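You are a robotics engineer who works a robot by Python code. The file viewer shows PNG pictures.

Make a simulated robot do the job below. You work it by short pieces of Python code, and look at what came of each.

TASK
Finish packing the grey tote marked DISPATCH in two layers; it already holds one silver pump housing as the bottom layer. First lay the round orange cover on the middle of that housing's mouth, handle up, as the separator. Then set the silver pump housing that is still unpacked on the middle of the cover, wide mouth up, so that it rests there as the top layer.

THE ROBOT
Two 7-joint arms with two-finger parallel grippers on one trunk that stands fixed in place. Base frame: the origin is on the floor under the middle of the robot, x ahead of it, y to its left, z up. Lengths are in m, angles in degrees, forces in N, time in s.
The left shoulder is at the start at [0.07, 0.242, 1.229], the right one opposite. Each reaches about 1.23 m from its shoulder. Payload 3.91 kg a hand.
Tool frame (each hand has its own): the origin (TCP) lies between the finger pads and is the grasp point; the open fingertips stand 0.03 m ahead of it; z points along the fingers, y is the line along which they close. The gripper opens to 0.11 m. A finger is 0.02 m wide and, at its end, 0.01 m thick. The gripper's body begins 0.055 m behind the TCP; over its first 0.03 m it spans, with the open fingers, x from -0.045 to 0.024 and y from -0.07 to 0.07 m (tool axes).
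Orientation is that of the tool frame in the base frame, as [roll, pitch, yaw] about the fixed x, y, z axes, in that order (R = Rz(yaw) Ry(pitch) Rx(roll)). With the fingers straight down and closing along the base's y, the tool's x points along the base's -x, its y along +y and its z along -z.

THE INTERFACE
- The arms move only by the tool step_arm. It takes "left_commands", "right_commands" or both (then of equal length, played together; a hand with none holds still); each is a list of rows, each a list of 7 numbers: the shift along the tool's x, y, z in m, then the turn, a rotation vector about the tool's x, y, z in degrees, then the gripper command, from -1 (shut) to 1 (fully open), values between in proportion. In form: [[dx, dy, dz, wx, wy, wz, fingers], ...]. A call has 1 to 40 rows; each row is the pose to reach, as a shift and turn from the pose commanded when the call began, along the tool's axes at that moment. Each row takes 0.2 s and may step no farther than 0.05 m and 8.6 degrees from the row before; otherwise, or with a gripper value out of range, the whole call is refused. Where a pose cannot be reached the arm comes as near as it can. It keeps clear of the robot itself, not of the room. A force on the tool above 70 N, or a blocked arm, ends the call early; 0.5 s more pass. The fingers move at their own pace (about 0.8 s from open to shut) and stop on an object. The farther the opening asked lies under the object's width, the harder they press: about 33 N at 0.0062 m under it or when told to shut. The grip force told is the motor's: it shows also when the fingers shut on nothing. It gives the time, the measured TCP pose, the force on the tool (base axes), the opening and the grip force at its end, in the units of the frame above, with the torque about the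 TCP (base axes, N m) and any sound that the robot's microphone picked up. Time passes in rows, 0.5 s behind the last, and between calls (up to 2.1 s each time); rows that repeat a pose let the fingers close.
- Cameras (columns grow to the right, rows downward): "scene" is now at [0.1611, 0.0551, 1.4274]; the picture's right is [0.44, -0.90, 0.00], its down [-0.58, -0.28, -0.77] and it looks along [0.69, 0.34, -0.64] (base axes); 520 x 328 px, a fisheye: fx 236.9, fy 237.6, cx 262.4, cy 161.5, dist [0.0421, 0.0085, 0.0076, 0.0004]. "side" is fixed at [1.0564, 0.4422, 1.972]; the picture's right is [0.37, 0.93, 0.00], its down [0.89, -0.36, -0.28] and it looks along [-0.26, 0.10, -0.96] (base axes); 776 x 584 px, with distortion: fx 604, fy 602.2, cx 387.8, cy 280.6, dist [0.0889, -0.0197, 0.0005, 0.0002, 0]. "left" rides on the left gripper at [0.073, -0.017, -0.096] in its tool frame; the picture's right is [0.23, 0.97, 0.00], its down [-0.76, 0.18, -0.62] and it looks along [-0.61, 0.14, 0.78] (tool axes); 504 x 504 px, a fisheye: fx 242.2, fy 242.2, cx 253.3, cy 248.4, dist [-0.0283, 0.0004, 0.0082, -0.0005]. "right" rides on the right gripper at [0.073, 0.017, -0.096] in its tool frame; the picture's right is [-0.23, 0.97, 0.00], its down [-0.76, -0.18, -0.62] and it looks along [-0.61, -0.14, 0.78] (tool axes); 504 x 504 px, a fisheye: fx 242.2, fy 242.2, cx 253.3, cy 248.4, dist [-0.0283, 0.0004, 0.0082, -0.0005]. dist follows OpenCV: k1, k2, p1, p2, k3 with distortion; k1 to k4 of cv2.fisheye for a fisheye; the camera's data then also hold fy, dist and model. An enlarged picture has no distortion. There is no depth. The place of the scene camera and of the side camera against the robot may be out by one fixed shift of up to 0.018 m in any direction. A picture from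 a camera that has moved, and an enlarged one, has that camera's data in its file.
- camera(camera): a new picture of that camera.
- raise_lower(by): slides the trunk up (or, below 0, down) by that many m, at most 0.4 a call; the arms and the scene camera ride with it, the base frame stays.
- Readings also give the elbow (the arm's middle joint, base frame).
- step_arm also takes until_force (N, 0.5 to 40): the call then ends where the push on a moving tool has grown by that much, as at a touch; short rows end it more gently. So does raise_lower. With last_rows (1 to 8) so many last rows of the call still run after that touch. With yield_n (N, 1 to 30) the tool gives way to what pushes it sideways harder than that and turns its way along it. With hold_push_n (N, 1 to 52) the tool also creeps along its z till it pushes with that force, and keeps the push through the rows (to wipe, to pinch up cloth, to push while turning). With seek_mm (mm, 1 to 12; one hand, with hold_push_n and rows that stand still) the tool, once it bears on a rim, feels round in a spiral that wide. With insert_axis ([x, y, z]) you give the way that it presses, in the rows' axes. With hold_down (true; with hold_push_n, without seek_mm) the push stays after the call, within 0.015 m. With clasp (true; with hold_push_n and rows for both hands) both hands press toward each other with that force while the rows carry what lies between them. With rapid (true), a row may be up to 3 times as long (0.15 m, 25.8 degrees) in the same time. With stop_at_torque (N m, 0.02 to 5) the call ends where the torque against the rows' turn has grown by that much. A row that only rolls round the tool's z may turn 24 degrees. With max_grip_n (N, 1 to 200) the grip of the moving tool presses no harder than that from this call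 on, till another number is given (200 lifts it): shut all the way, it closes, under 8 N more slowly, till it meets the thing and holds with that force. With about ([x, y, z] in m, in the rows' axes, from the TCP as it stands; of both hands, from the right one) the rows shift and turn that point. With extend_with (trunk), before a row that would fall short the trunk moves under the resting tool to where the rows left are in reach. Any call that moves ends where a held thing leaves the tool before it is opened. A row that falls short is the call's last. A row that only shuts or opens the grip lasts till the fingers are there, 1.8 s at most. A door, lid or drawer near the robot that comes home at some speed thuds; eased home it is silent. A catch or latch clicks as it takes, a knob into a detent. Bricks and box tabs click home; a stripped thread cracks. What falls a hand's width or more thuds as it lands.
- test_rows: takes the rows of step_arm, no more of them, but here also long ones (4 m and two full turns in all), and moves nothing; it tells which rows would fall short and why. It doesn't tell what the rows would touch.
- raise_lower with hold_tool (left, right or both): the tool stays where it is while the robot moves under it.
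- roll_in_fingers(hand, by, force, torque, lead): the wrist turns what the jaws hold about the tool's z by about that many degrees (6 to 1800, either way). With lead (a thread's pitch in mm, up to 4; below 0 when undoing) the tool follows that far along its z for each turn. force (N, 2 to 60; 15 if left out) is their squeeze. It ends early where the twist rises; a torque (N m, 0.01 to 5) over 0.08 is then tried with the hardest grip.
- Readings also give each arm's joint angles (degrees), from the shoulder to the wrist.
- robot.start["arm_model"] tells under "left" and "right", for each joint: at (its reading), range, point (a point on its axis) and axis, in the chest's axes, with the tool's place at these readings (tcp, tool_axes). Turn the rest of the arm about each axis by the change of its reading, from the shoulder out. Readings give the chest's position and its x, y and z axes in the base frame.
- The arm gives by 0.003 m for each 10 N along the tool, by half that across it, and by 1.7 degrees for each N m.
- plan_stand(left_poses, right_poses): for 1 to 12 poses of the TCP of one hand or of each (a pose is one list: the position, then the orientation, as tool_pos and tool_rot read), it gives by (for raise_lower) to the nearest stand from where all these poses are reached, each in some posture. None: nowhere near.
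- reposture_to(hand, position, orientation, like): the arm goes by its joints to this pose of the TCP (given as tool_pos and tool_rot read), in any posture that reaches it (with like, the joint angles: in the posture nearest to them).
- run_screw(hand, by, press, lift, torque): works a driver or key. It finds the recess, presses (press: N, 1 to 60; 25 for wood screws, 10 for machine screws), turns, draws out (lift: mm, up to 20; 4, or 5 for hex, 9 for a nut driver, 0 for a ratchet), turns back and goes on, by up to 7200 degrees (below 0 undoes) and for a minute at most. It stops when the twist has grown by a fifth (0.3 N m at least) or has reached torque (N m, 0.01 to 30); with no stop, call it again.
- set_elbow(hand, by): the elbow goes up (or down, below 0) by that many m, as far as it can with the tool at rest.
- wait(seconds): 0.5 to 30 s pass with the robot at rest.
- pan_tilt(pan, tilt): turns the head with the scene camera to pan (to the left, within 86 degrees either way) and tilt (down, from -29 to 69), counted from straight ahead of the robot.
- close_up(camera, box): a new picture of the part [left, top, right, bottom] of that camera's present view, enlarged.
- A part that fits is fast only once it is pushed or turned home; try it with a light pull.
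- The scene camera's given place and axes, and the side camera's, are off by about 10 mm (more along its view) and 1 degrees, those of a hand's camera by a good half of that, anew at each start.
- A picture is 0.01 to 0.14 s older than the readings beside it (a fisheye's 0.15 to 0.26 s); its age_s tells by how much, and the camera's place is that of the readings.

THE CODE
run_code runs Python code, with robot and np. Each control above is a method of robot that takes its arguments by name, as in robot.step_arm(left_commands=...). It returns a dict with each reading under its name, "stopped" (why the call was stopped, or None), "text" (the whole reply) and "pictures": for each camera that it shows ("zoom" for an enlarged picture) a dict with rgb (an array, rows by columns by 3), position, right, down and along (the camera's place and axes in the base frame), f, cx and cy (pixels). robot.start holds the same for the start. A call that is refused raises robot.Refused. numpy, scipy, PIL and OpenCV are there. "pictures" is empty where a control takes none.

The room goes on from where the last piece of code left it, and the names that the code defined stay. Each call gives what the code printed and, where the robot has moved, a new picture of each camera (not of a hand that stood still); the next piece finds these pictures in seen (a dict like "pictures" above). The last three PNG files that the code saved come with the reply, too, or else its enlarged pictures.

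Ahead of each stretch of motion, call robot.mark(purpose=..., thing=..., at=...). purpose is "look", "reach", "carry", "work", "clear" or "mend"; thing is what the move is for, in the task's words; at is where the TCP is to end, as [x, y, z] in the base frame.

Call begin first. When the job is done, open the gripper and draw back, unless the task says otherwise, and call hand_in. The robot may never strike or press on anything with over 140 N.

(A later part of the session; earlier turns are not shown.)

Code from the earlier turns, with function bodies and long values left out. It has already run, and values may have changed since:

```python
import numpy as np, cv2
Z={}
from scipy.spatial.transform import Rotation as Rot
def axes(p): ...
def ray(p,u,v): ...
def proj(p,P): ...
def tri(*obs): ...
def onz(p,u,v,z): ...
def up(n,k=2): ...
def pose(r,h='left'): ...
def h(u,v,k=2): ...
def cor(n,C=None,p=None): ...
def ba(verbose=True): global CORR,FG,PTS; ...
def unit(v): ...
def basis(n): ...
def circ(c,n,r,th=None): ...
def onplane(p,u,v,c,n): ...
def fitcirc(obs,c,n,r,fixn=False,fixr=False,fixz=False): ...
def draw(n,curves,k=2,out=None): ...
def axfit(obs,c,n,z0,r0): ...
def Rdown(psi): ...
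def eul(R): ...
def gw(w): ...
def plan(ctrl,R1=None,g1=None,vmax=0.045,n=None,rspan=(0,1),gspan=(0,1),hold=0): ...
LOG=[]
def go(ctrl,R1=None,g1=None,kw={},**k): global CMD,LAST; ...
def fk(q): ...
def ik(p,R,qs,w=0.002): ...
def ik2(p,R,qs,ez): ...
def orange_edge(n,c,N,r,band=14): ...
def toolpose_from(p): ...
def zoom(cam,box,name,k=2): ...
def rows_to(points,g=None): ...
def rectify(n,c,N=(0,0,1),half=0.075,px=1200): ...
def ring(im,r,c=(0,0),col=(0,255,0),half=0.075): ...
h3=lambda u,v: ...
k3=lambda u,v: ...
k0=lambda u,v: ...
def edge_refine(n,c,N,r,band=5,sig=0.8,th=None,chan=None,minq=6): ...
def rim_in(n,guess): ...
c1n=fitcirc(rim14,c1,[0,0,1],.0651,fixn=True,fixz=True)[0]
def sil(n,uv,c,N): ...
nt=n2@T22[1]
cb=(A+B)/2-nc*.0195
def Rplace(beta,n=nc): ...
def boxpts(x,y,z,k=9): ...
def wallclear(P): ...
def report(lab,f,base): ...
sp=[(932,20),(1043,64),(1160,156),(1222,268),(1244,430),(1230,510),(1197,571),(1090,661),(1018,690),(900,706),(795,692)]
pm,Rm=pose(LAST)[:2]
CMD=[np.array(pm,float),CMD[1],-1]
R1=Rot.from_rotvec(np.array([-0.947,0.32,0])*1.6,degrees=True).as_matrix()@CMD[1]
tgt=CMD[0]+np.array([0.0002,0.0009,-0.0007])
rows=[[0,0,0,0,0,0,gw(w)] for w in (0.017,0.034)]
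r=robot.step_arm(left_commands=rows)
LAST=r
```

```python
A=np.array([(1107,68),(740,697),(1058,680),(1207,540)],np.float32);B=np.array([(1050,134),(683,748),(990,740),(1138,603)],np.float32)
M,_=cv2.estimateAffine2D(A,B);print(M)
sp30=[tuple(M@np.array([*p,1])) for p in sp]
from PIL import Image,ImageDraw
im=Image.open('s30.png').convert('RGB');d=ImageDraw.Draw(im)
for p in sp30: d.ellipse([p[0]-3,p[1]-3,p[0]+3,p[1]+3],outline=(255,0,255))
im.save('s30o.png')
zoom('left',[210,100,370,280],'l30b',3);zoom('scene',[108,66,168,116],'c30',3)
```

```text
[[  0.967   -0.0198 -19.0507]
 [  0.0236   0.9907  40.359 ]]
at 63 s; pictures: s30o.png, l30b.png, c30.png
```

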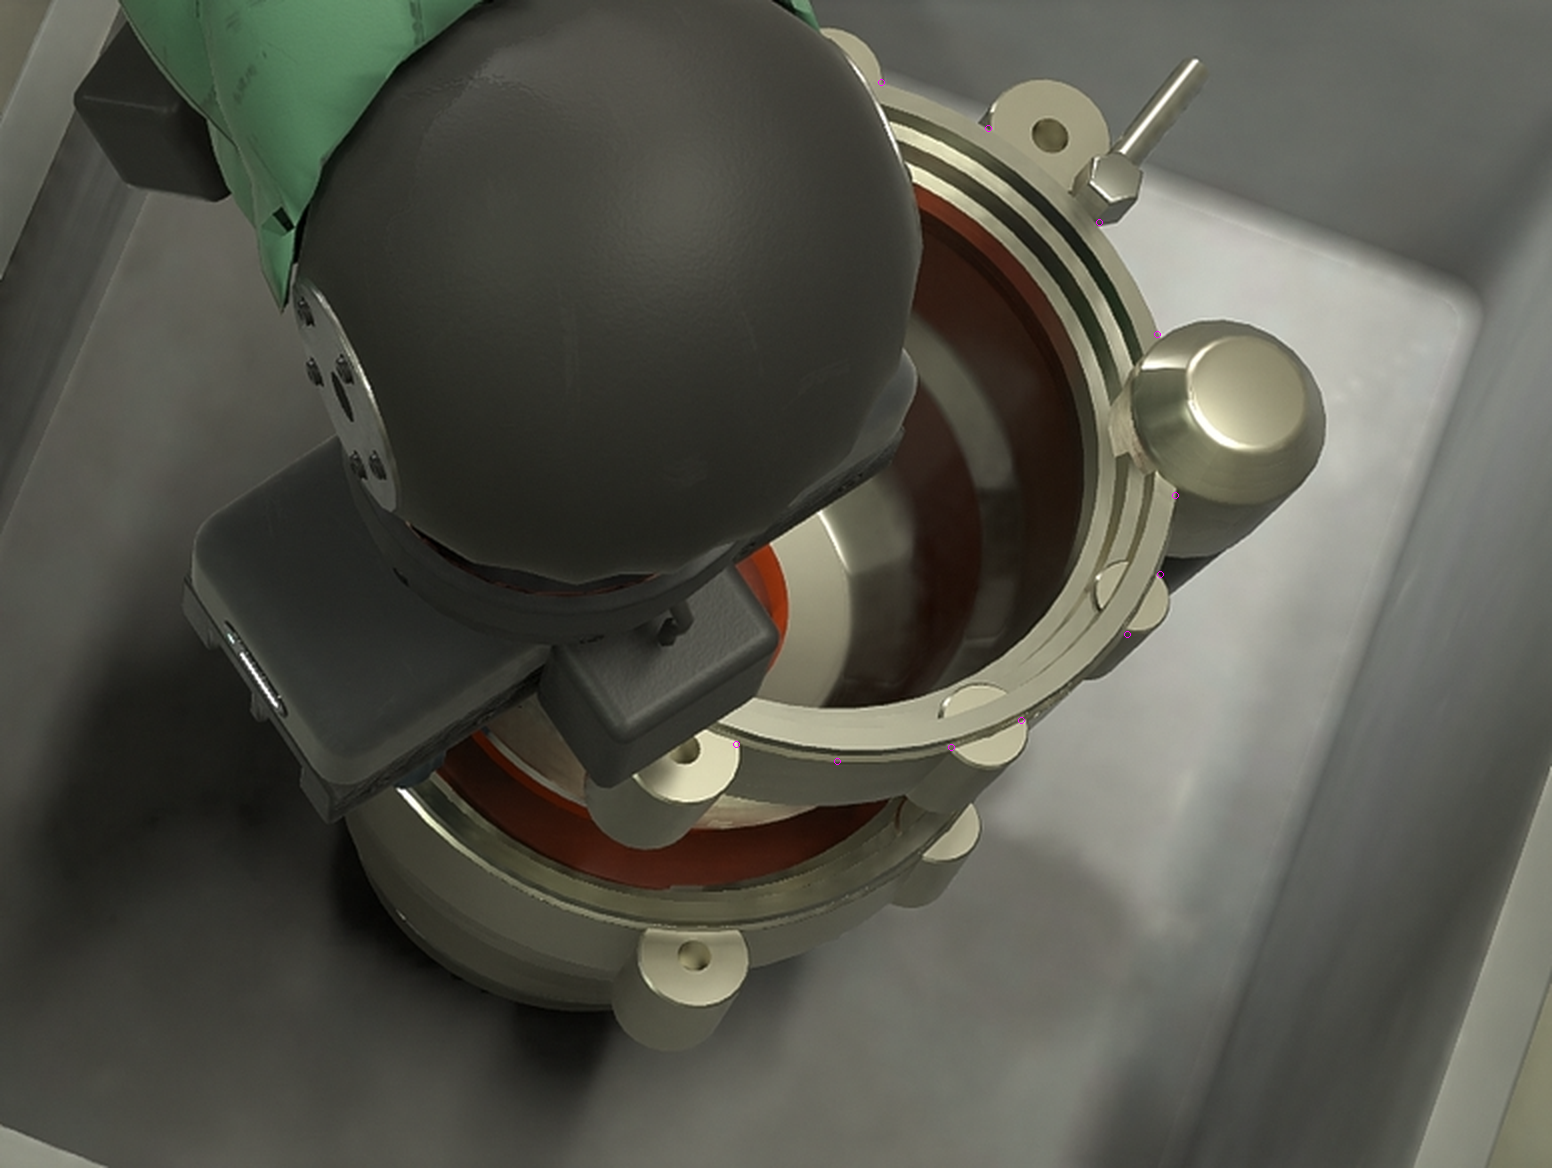

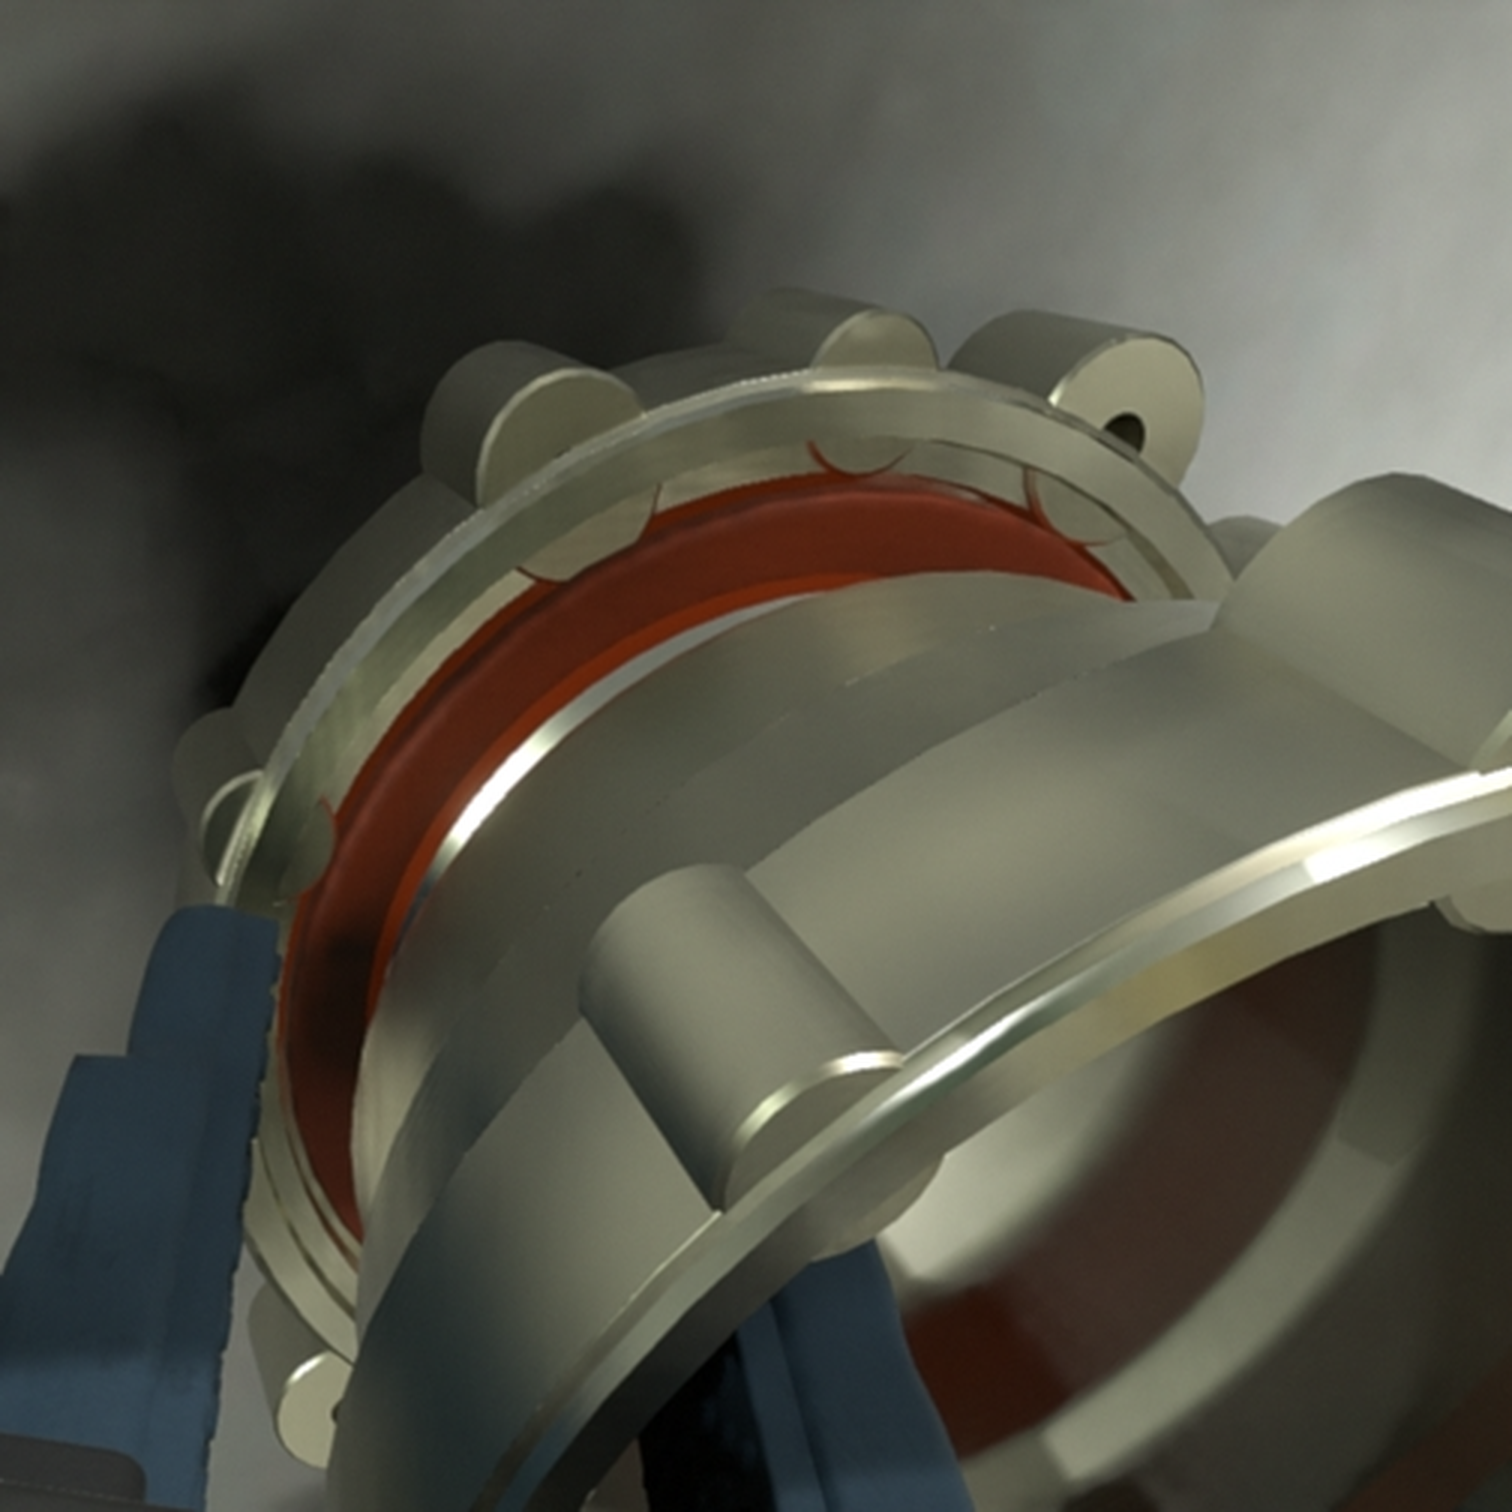

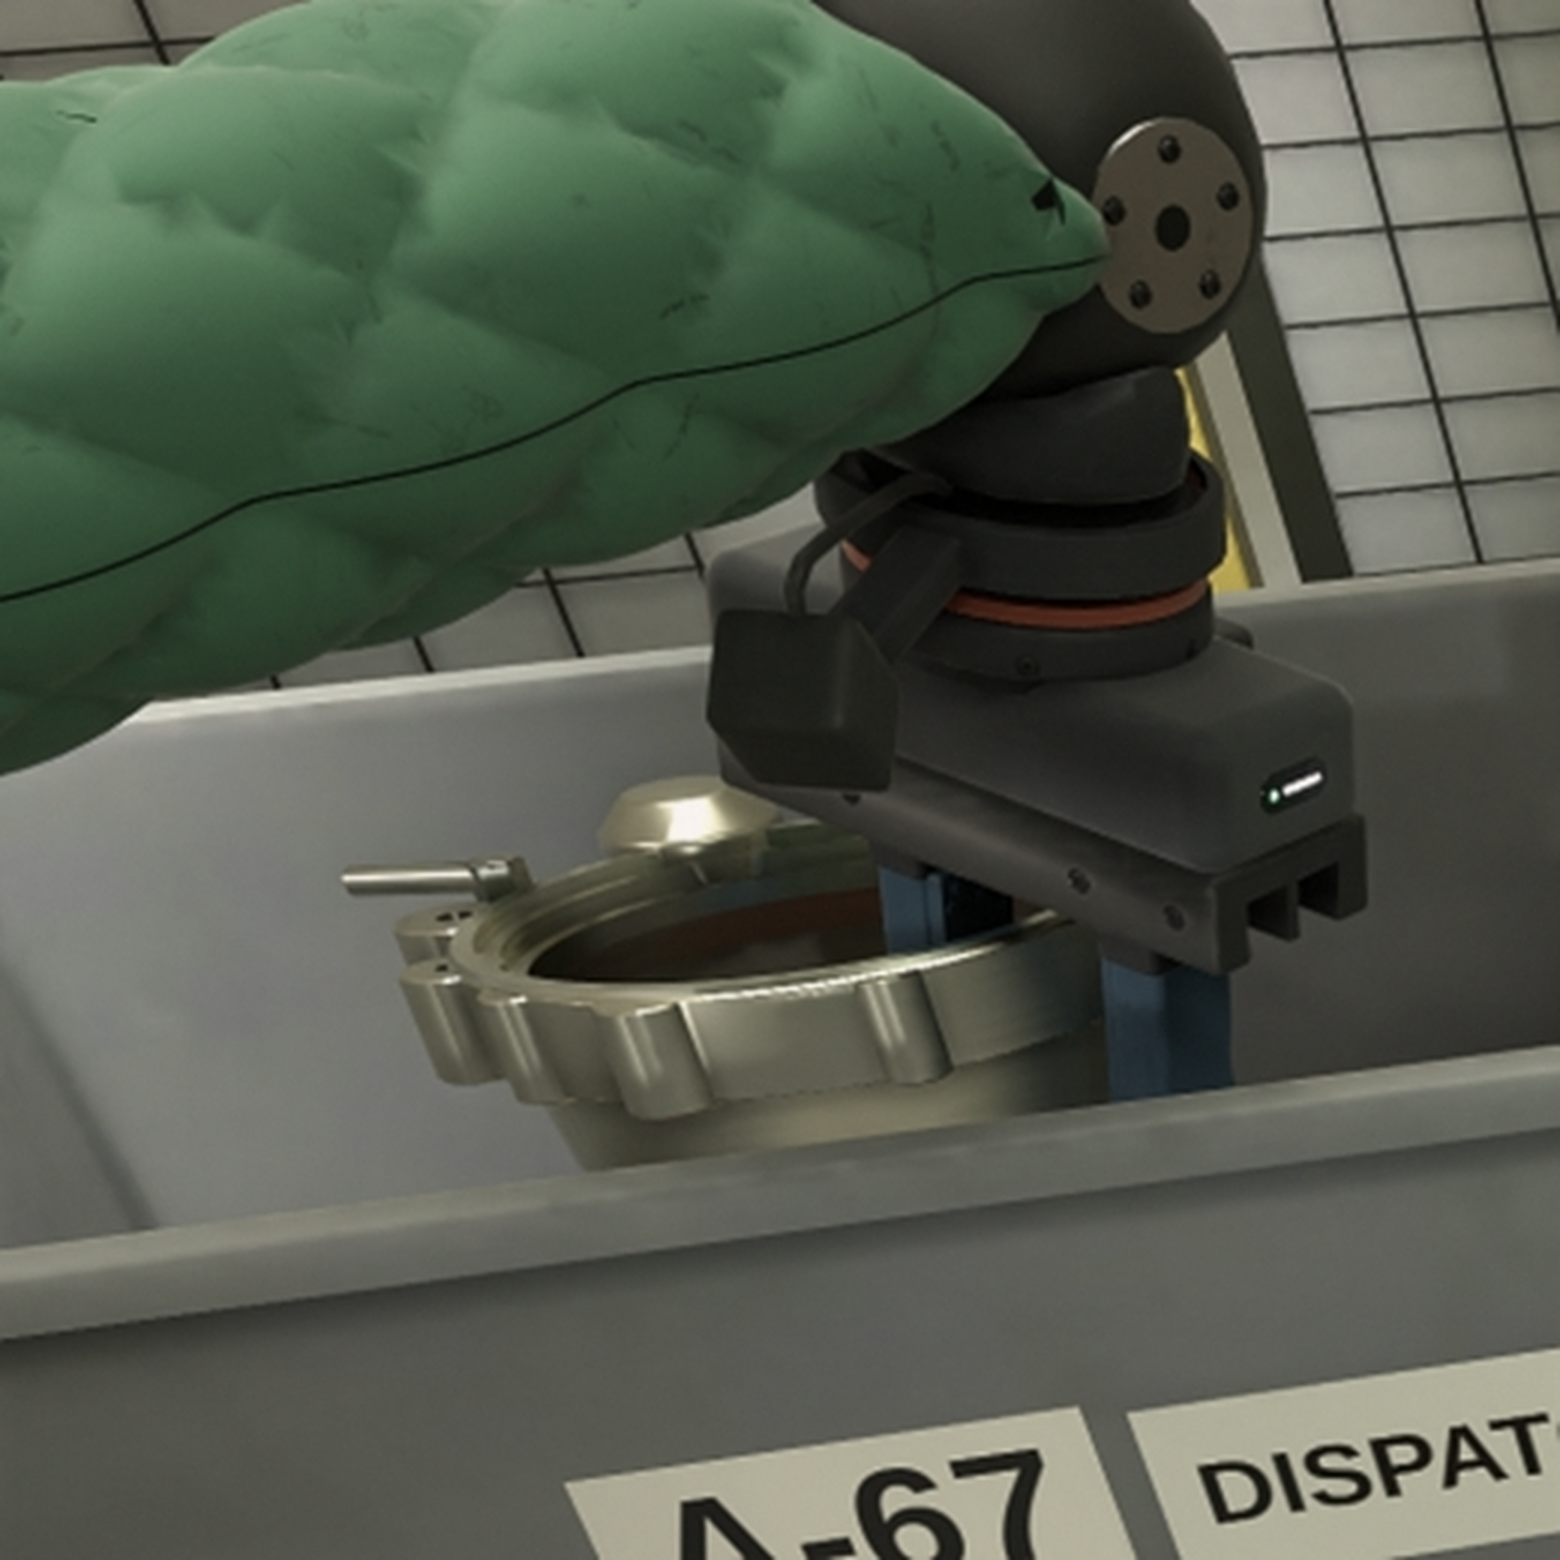

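```python
tp=toolpose_from(Z['l30b']);cen=tp[0]+tp[1]@np.array([0.0006,0.0595,-0.0228]);nh=tp[1]@nt
print(cen,nh,np.degrees(np.arccos(nh[2])))
hp=[(812,368),(740,380),(645,412),(480,508),(360,632),(265,770),(222,890),(245,1240),(300,1320),(352,1362),(940,370),(1050,402),(1177,490),(1232,580)]
a1=fitcirc({'l30b':[h3(*p) for p in hp]},c1n,[0,0,1],.0655,fixr=True,fixn=True)
base=a1[0]+cb-c1n;report('hand',cen-nh*.087,base)
a2=fitcirc({'s30':[h(*p) for p in sp30]},cb+nh*.087,nh,.0655,fixr=True,fixn=True,fixz=True)
report('side',a2[0]-nh*.087,cb);print('rim centre vs H1',a2[0]-c1n)
pm,Rm=pose(LAST)[:2];print(pm,eul(Rm),Rm[:,2])
CMD=[np.array(pm,float),Rm,gw(0.034)]
zt=-Rm[:,2];p0=CMD[0]
end=np.array([0.66,0.70,1.26]);R1=Rot.from_euler('xyz',[166,-12,-172],degrees=True).as_matrix()
for R1 in (Rm,Rot.from_euler('xyz',[166,3,-172],degrees=True).as_matrix()):
    rows,e,X=plan([p0+zt*.1,p0+zt*.16,p0+zt*.21,end],R1,1,gspan=(.55,1),rspan=(.45,1))
    print(len(rows));print(np.array(rows).round(3));print(robot.test_rows(left_commands=rows)['text'])
```

```text
[0.7017 0.8967 1.0733] [0.0764 0.0671 0.9948] 5.833553309119741
c [0.6982 0.8952 0.9882] n [-0.  0.  1.] tilt 0.00 r 0.0655 med 0.10
hand height 0.0019 along -0.0006 across -0.0052 [-0.0026 -0.0046  0.0003]
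c [0.7047 0.8968 1.0733] n [0.0764 0.0671 0.9948] tilt 5.83 r 0.0655 med 0.21
side height -0.0002 along 0.0003 across -0.0034 [-0.0011 -0.0032  0.0002]
rim centre vs H1 [0.0049 0.0027 0.0828]
[0.7084 0.8442 1.0378] [ 166.2   -5.1 -170.3] [-0.1253  0.2206 -0.9673]
11
[[ 0.    -0.    -0.007  0.     0.     0.    -0.382]
 [ 0.    -0.    -0.027  0.     0.     0.    -0.382]
 [ 0.    -0.    -0.056  0.     0.     0.    -0.382]
 [ 0.    -0.    -0.092  0.     0.     0.    -0.382]
 [ 0.003 -0.002 -0.132  0.     0.     0.    -0.382]
 [ 0.011 -0.009 -0.171  0.     0.     0.    -0.382]
 [ 0.029 -0.025 -0.203  0.     0.     0.    -0.117]
 [ 0.052 -0.045 -0.222  0.     0.     0.     0.163]
 [ 0.072 -0.062 -0.233  0.     0.     0.     0.442]
 [ 0.086 -0.074 -0.239  0.     0.     0.     0.721]
 [ 0.091 -0.079 -0.241  0.     0.     0.     1.   ]]
every row is in reach
11
[[ 0.    -0.    -0.007 -0.    -0.    -0.    -0.382]
 [ 0.    -0.    -0.027 -0.    -0.    -0.    -0.382]
 [ 0.    -0.    -0.056 -0.    -0.    -0.    -0.382]
 [ 0.    -0.    -0.092 -0.    -0.    -0.    -0.382]
 [ 0.003 -0.002 -0.132 -0.    -0.002 -0.    -0.382]
 [ 0.011 -0.009 -0.171 -0.018 -0.661 -0.024 -0.382]
 [ 0.029 -0.025 -0.203 -0.062 -2.205 -0.078 -0.117]
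 [ 0.052 -0.045 -0.222 -0.117 -4.187 -0.149  0.163]
 [ 0.072 -0.062 -0.233 -0.172 -6.157 -0.219  0.442]
 [ 0.086 -0.074 -0.239 -0.214 -7.668 -0.273  0.721]
 [ 0.091 -0.079 -0.241 -0.231 -8.271 -0.294  1.   ]]
every row is in reach
at 63 s; pictures: scene, side
```

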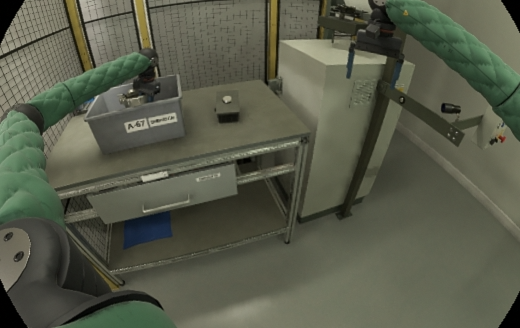

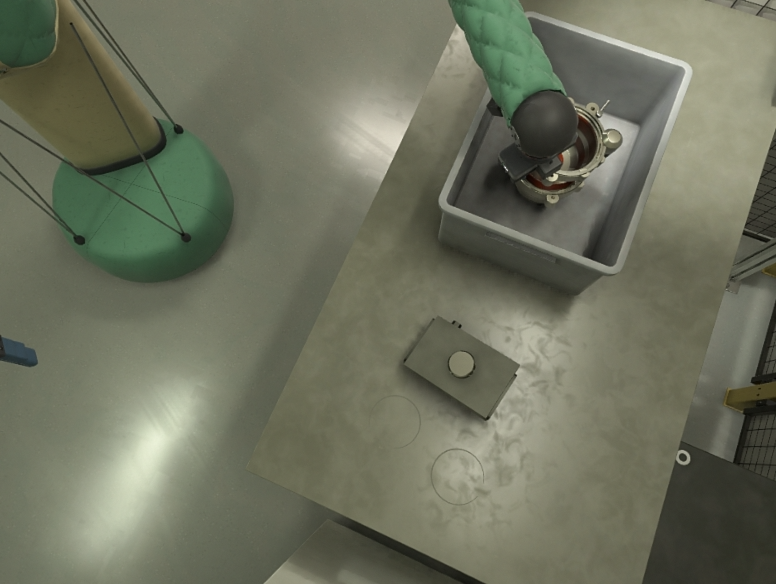

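```python
end=np.array([0.655,0.72,1.25])
robot.mark(purpose='clear',thing='unpacked silver pump housing',at=end.tolist())
r=go([p0+zt*.1,p0+zt*.16,p0+zt*.20,end],Rm,1,gspan=(.5,.95),vmax=.04)
zoom('side',[500,95,625,220],'s31');zoom('scene',[108,66,168,116],'c31',2)
```

```text
11 rows; stopped: None | aim [0.655 0.72  1.25 ] [ 166.2   -5.1 -170.3]
clock: 66.1
left_tool_pos: [0.6531, 0.7276, 1.2485]
left_tool_rot: [167.7, -4.6, -170.1]
left_wrist_force: [0.3, 0.7, -1.2]
left_ft_torque: [0.03, 0.0, 0.03]
left_width: 0.1101
left_finger_force: 0.1
left_joint angles: [113.3, 79.9, -95.3, 93.8, 84.6, -115.8, 20.0]
left_elbow: [0.1918, 0.7688, 1.2889]
right_tool_pos: [0.7937, 0.0305, 1.2571]
right_tool_rot: [-179.9, -0.1, 180.0]
right_wrist_force: [0.5, -0.3, -0.5]
right_ft_torque: [0.04, -0.01, 0.03]
right_width: 0.11
right_finger_force: 0.1
right_joint angles: [93.1, 20.9, -71.1, 90.0, -87.3, 109.8, -110.0]
right_elbow: [0.5843, -0.4039, 1.2804]
left joints allow a turn about the tool's z of: [190.0, -150.0]
trunk travel left (down, up): [-0.687, 0.253]
chest position: [0.0107, 0.0056, 1.2429]
chest axes: [[1.0, 0.0, -0.0092], [0.0, 1.0, -0.0043], [0.0092, 0.0043, 0.9999]]
head pan, tilt: [26.2, 39.3]
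at 66 s; pictures: scene, left, side, s31.png, c31.png
```

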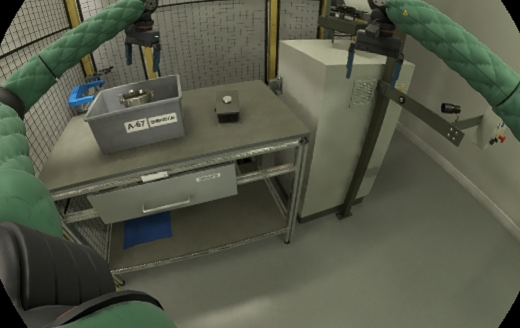

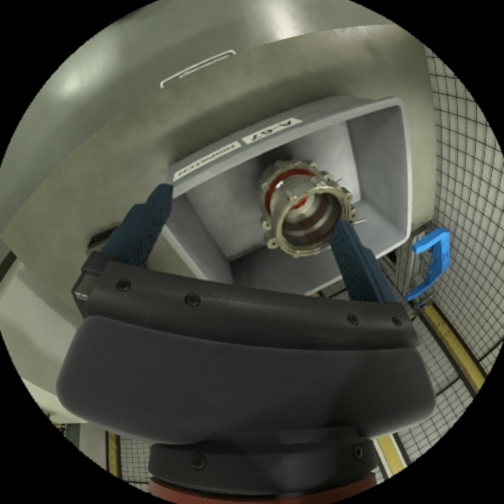

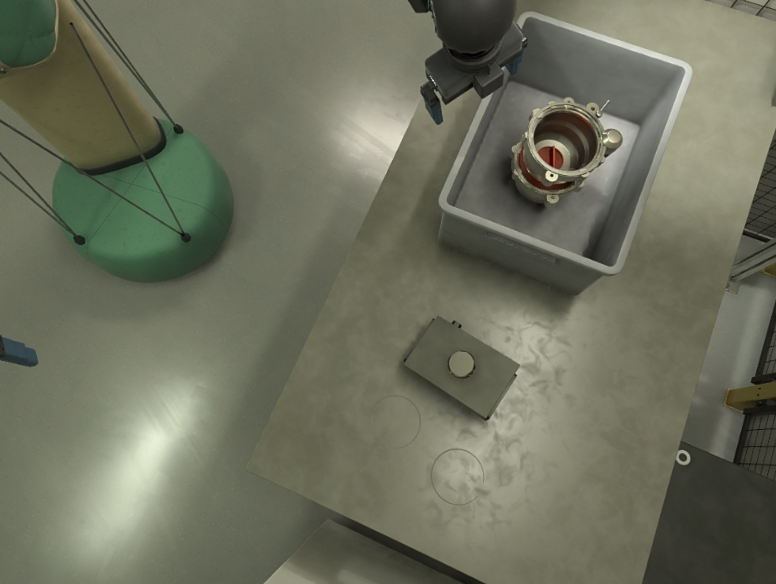

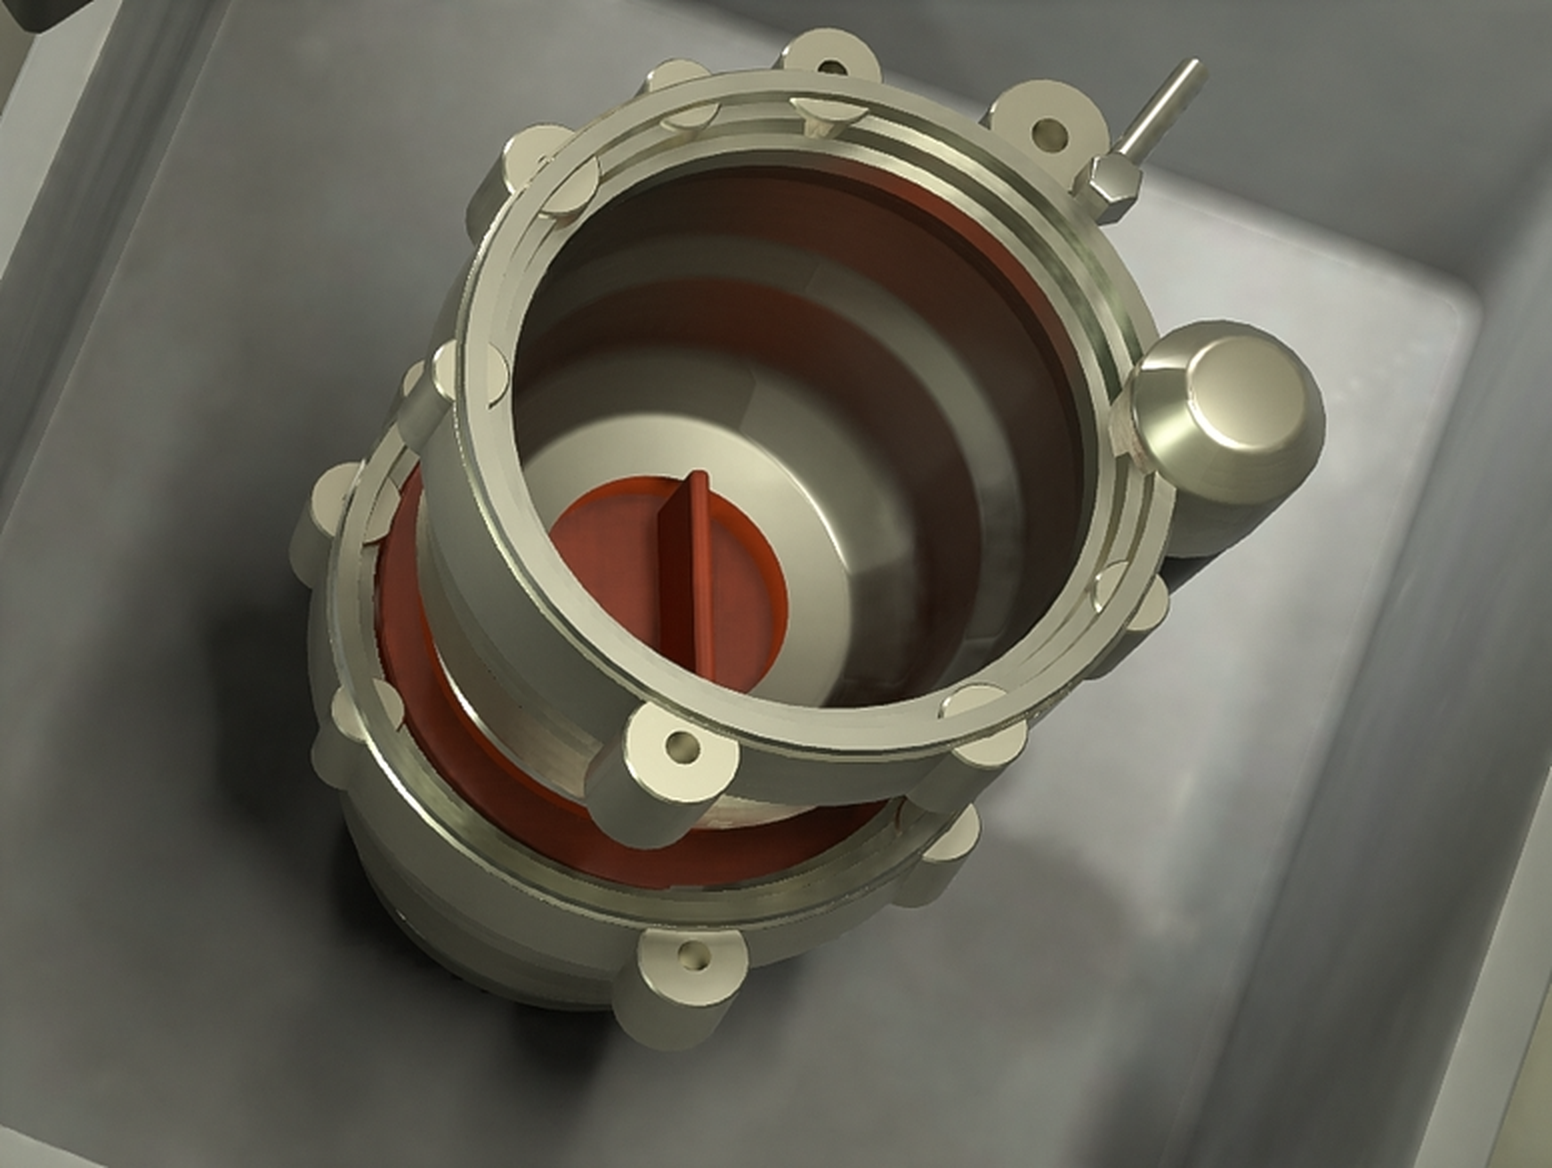

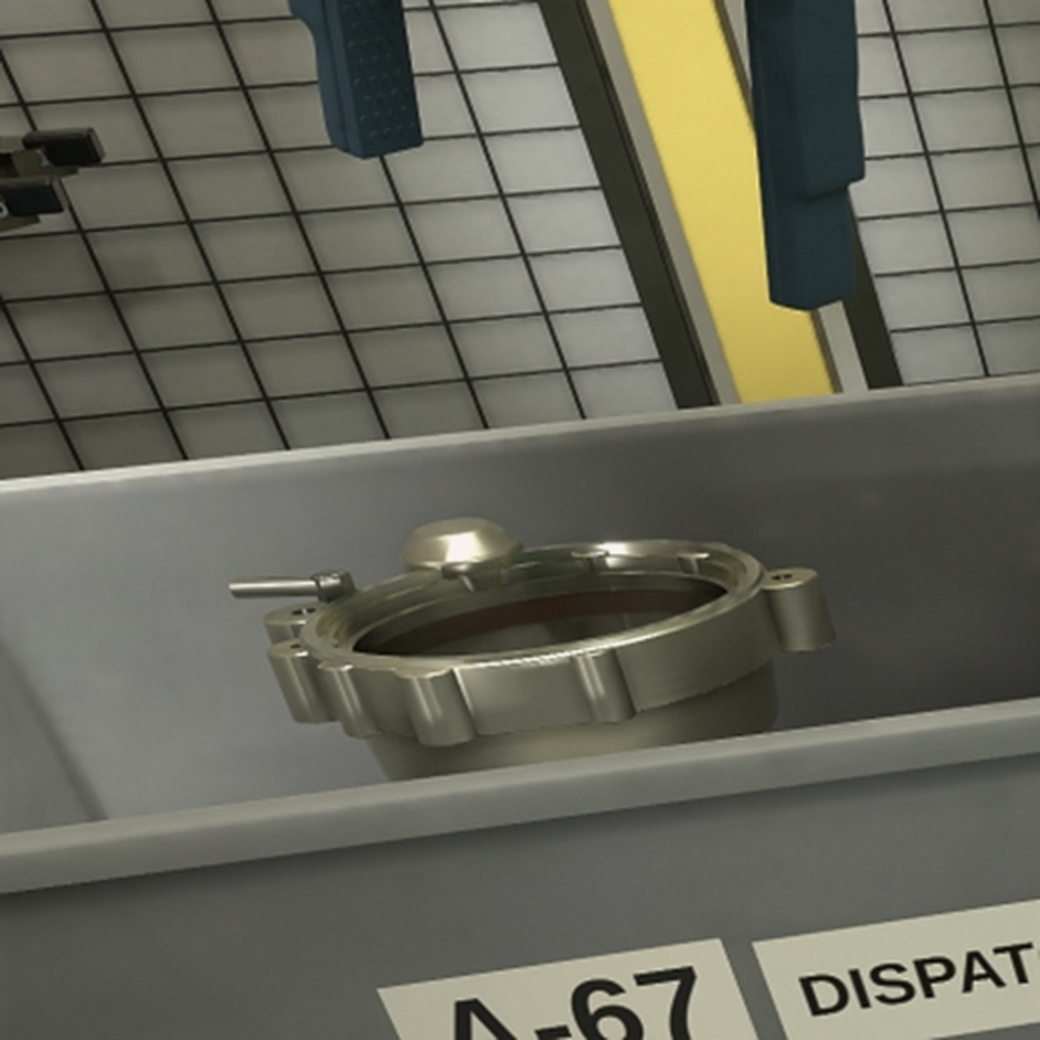

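```python
zoom('left',[248,145,372,269],'l31',3)
s31=[(776,69),(712,75),(640,97),(572,135),(513,194),(474,265),(456,342),(462,440),(505,555),(570,642),(645,702),(737,743),(838,760),(952,746),(1021,718),(1125,632),(1159,573),(1175,495),(1157,334),(1100,222),(988,127),(882,83)]
a=fitcirc({'s31':[h(*p) for p in s31]},a2[0],nh,.0655,fixr=True)
draw('c31',[circ(a[0],a[1],.0655)],2);draw('l31',[circ(a[0],a[1],.0655),circ(c1n,[0,0,1],.0655)],3)
```

```text
c [0.7035 0.8979 1.0709] n [0.0928 0.064  0.9936] tilt 6.47 r 0.0655 med 0.18
at 66 s; pictures: l31.png, c31_o.png, l31_o.png
```

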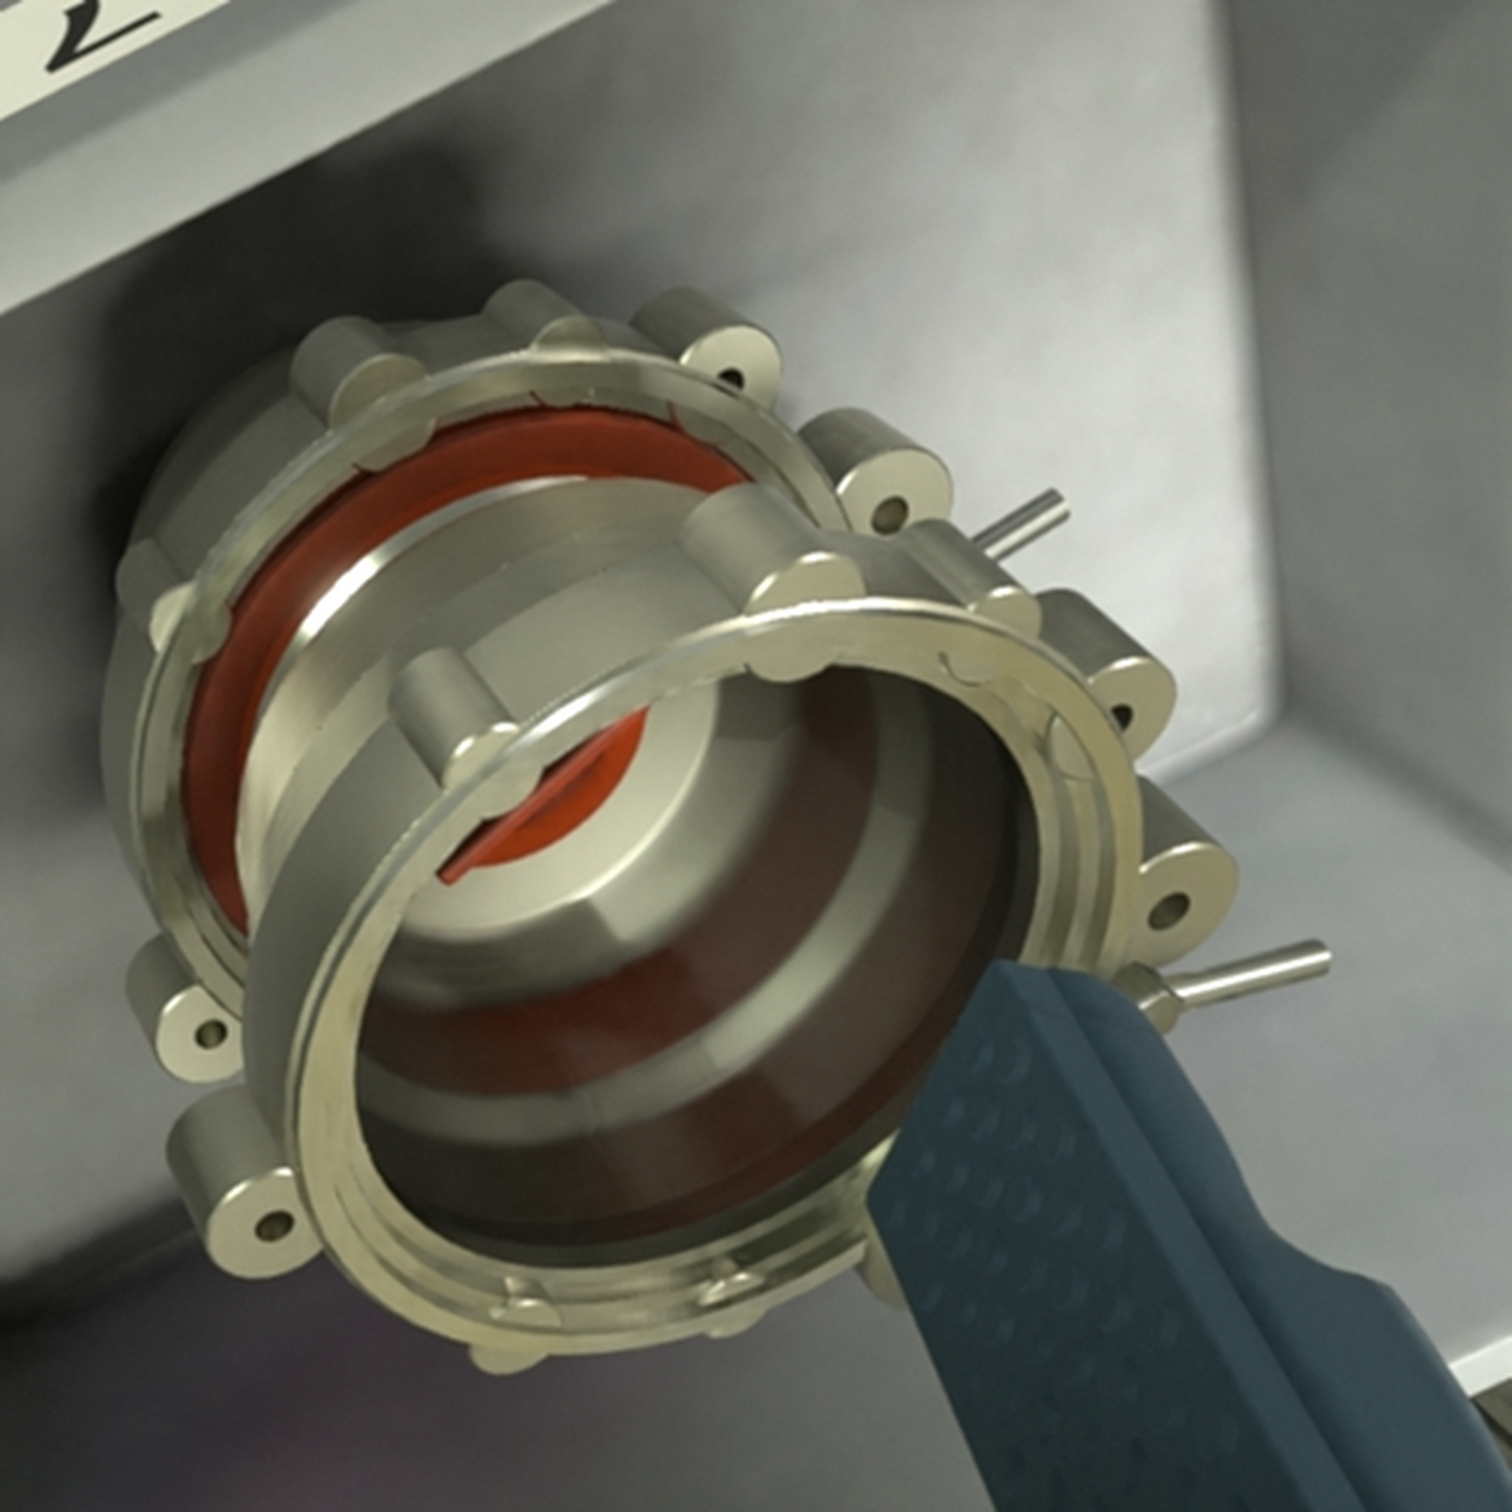

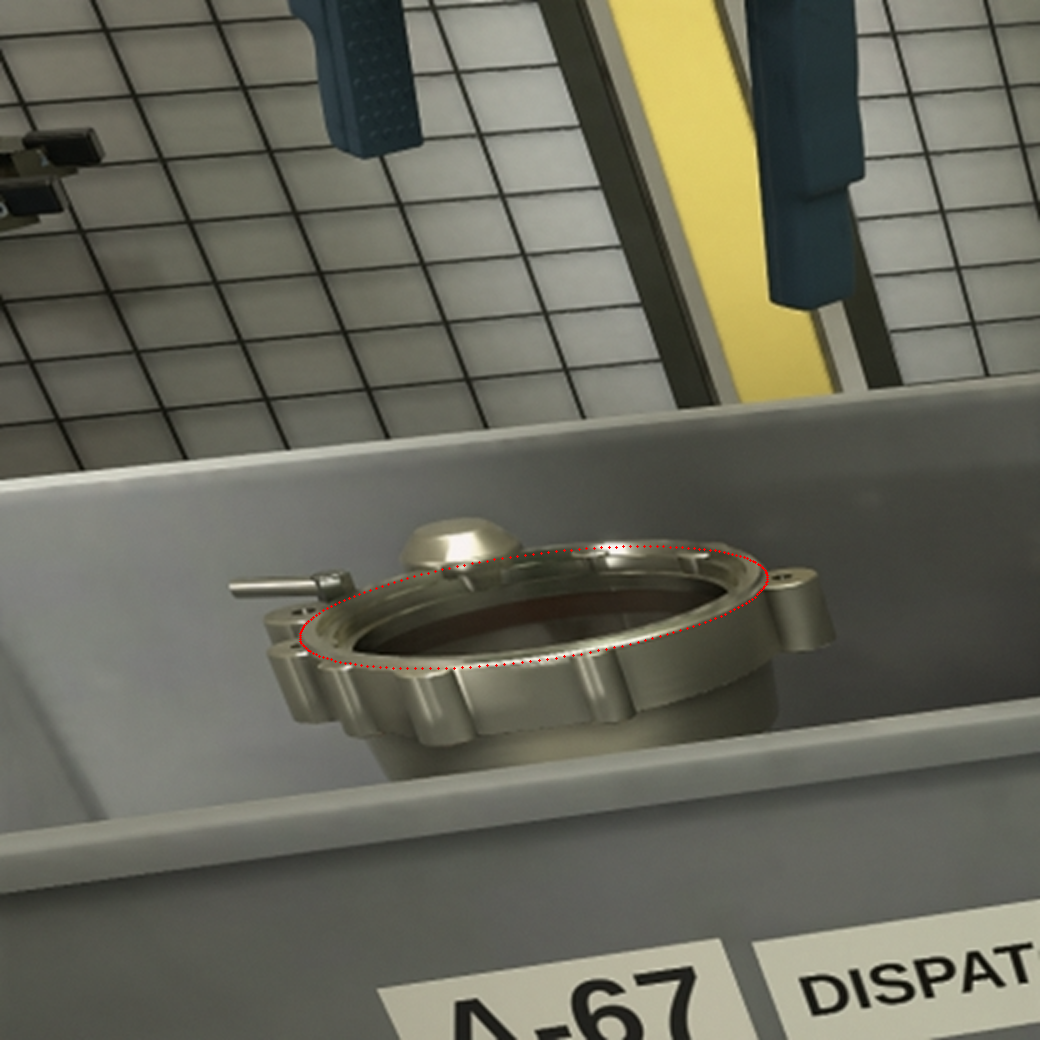

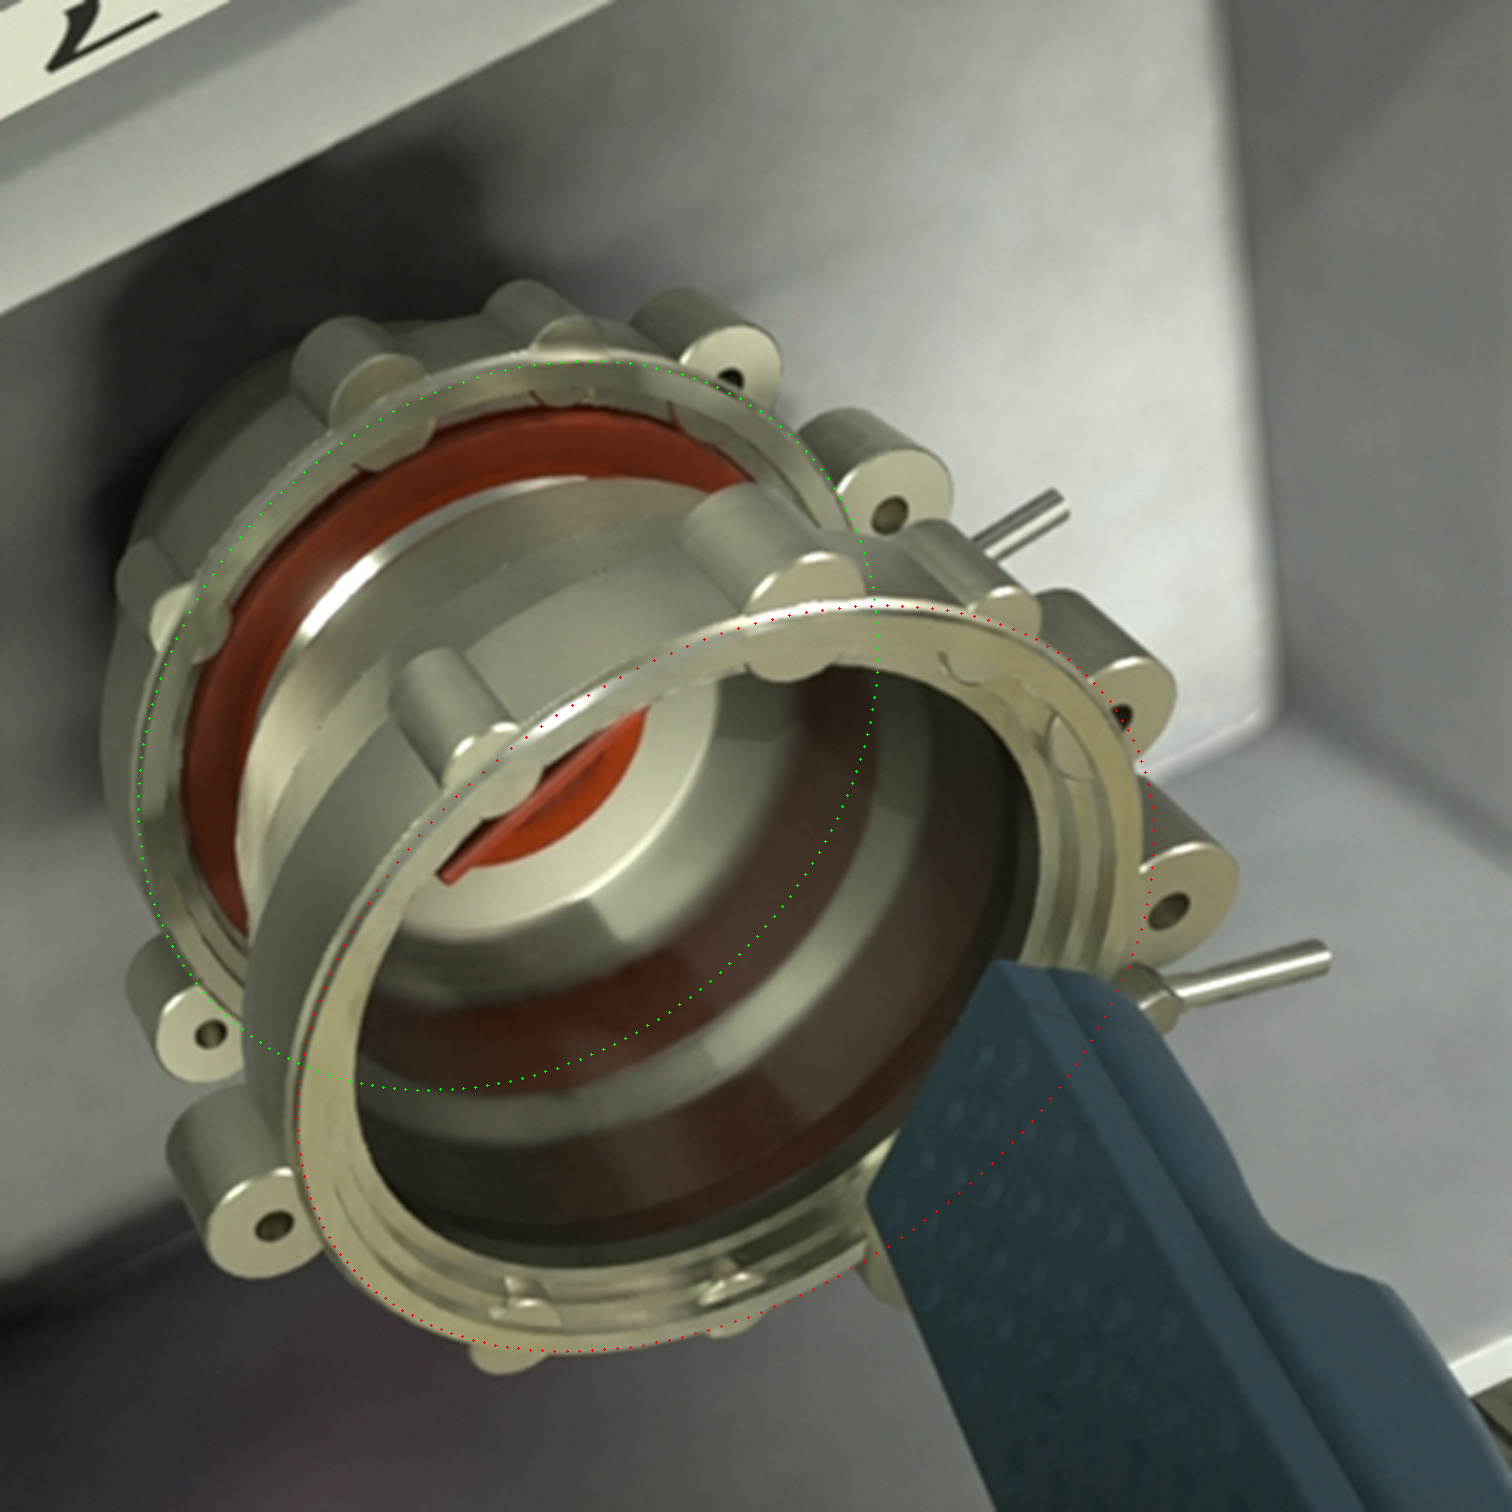

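```python
l31=[(865,597),(800,603),(745,616),(640,655),(522,728),(445,795),(360,905),(305,1020),(287,1110),(294,1170),(322,1240),(390,1310),(472,1345),(548,1355),(630,1350),(706,1333),(770,1310),(856,1268),(1118,968),(1140,875),(1136,775),(1090,685),(1038,637),(970,608)]
c31=[(302,636),(322,662),(360,668),(400,670),(455,668),(520,663),(575,656),(640,642),(700,622),(745,600),(766,572),(750,552),(700,542),(650,541),(590,543),(525,551),(400,573),(356,589),(318,608)]
a=fitcirc({'s31':[h(*p) for p in s31],'l31':[h3(*p) for p in l31],'c31':[h(*p) for p in c31]},a2[0],nh,.0655)
b=fitcirc({'l31':[h3(*p) for p in l31]},a2[0],nh,.0655,fixr=True)
b=fitcirc({'c31':[h(*p) for p in c31]},a2[0],nh,.0655,fixr=True)
zoom('side',[508,140,560,192],'s32');zoom('side',[535,165,595,210],'s33');zoom('left',[256,160,320,224],'l32',3)
```

```text
c [0.7035 0.897  1.0715] n [0.0751 0.0626 0.9952] tilt 5.61 r 0.0657 med 0.34
c [0.7032 0.8961 1.0716] n [0.0726 0.0681 0.995 ] tilt 5.71 r 0.0655 med 0.10
c [0.6969 0.8886 1.0758] n [0.0769 0.0594 0.9953] tilt 5.57 r 0.0655 med 0.23
at 66 s; pictures: s32.png, s33.png, l32.png
```

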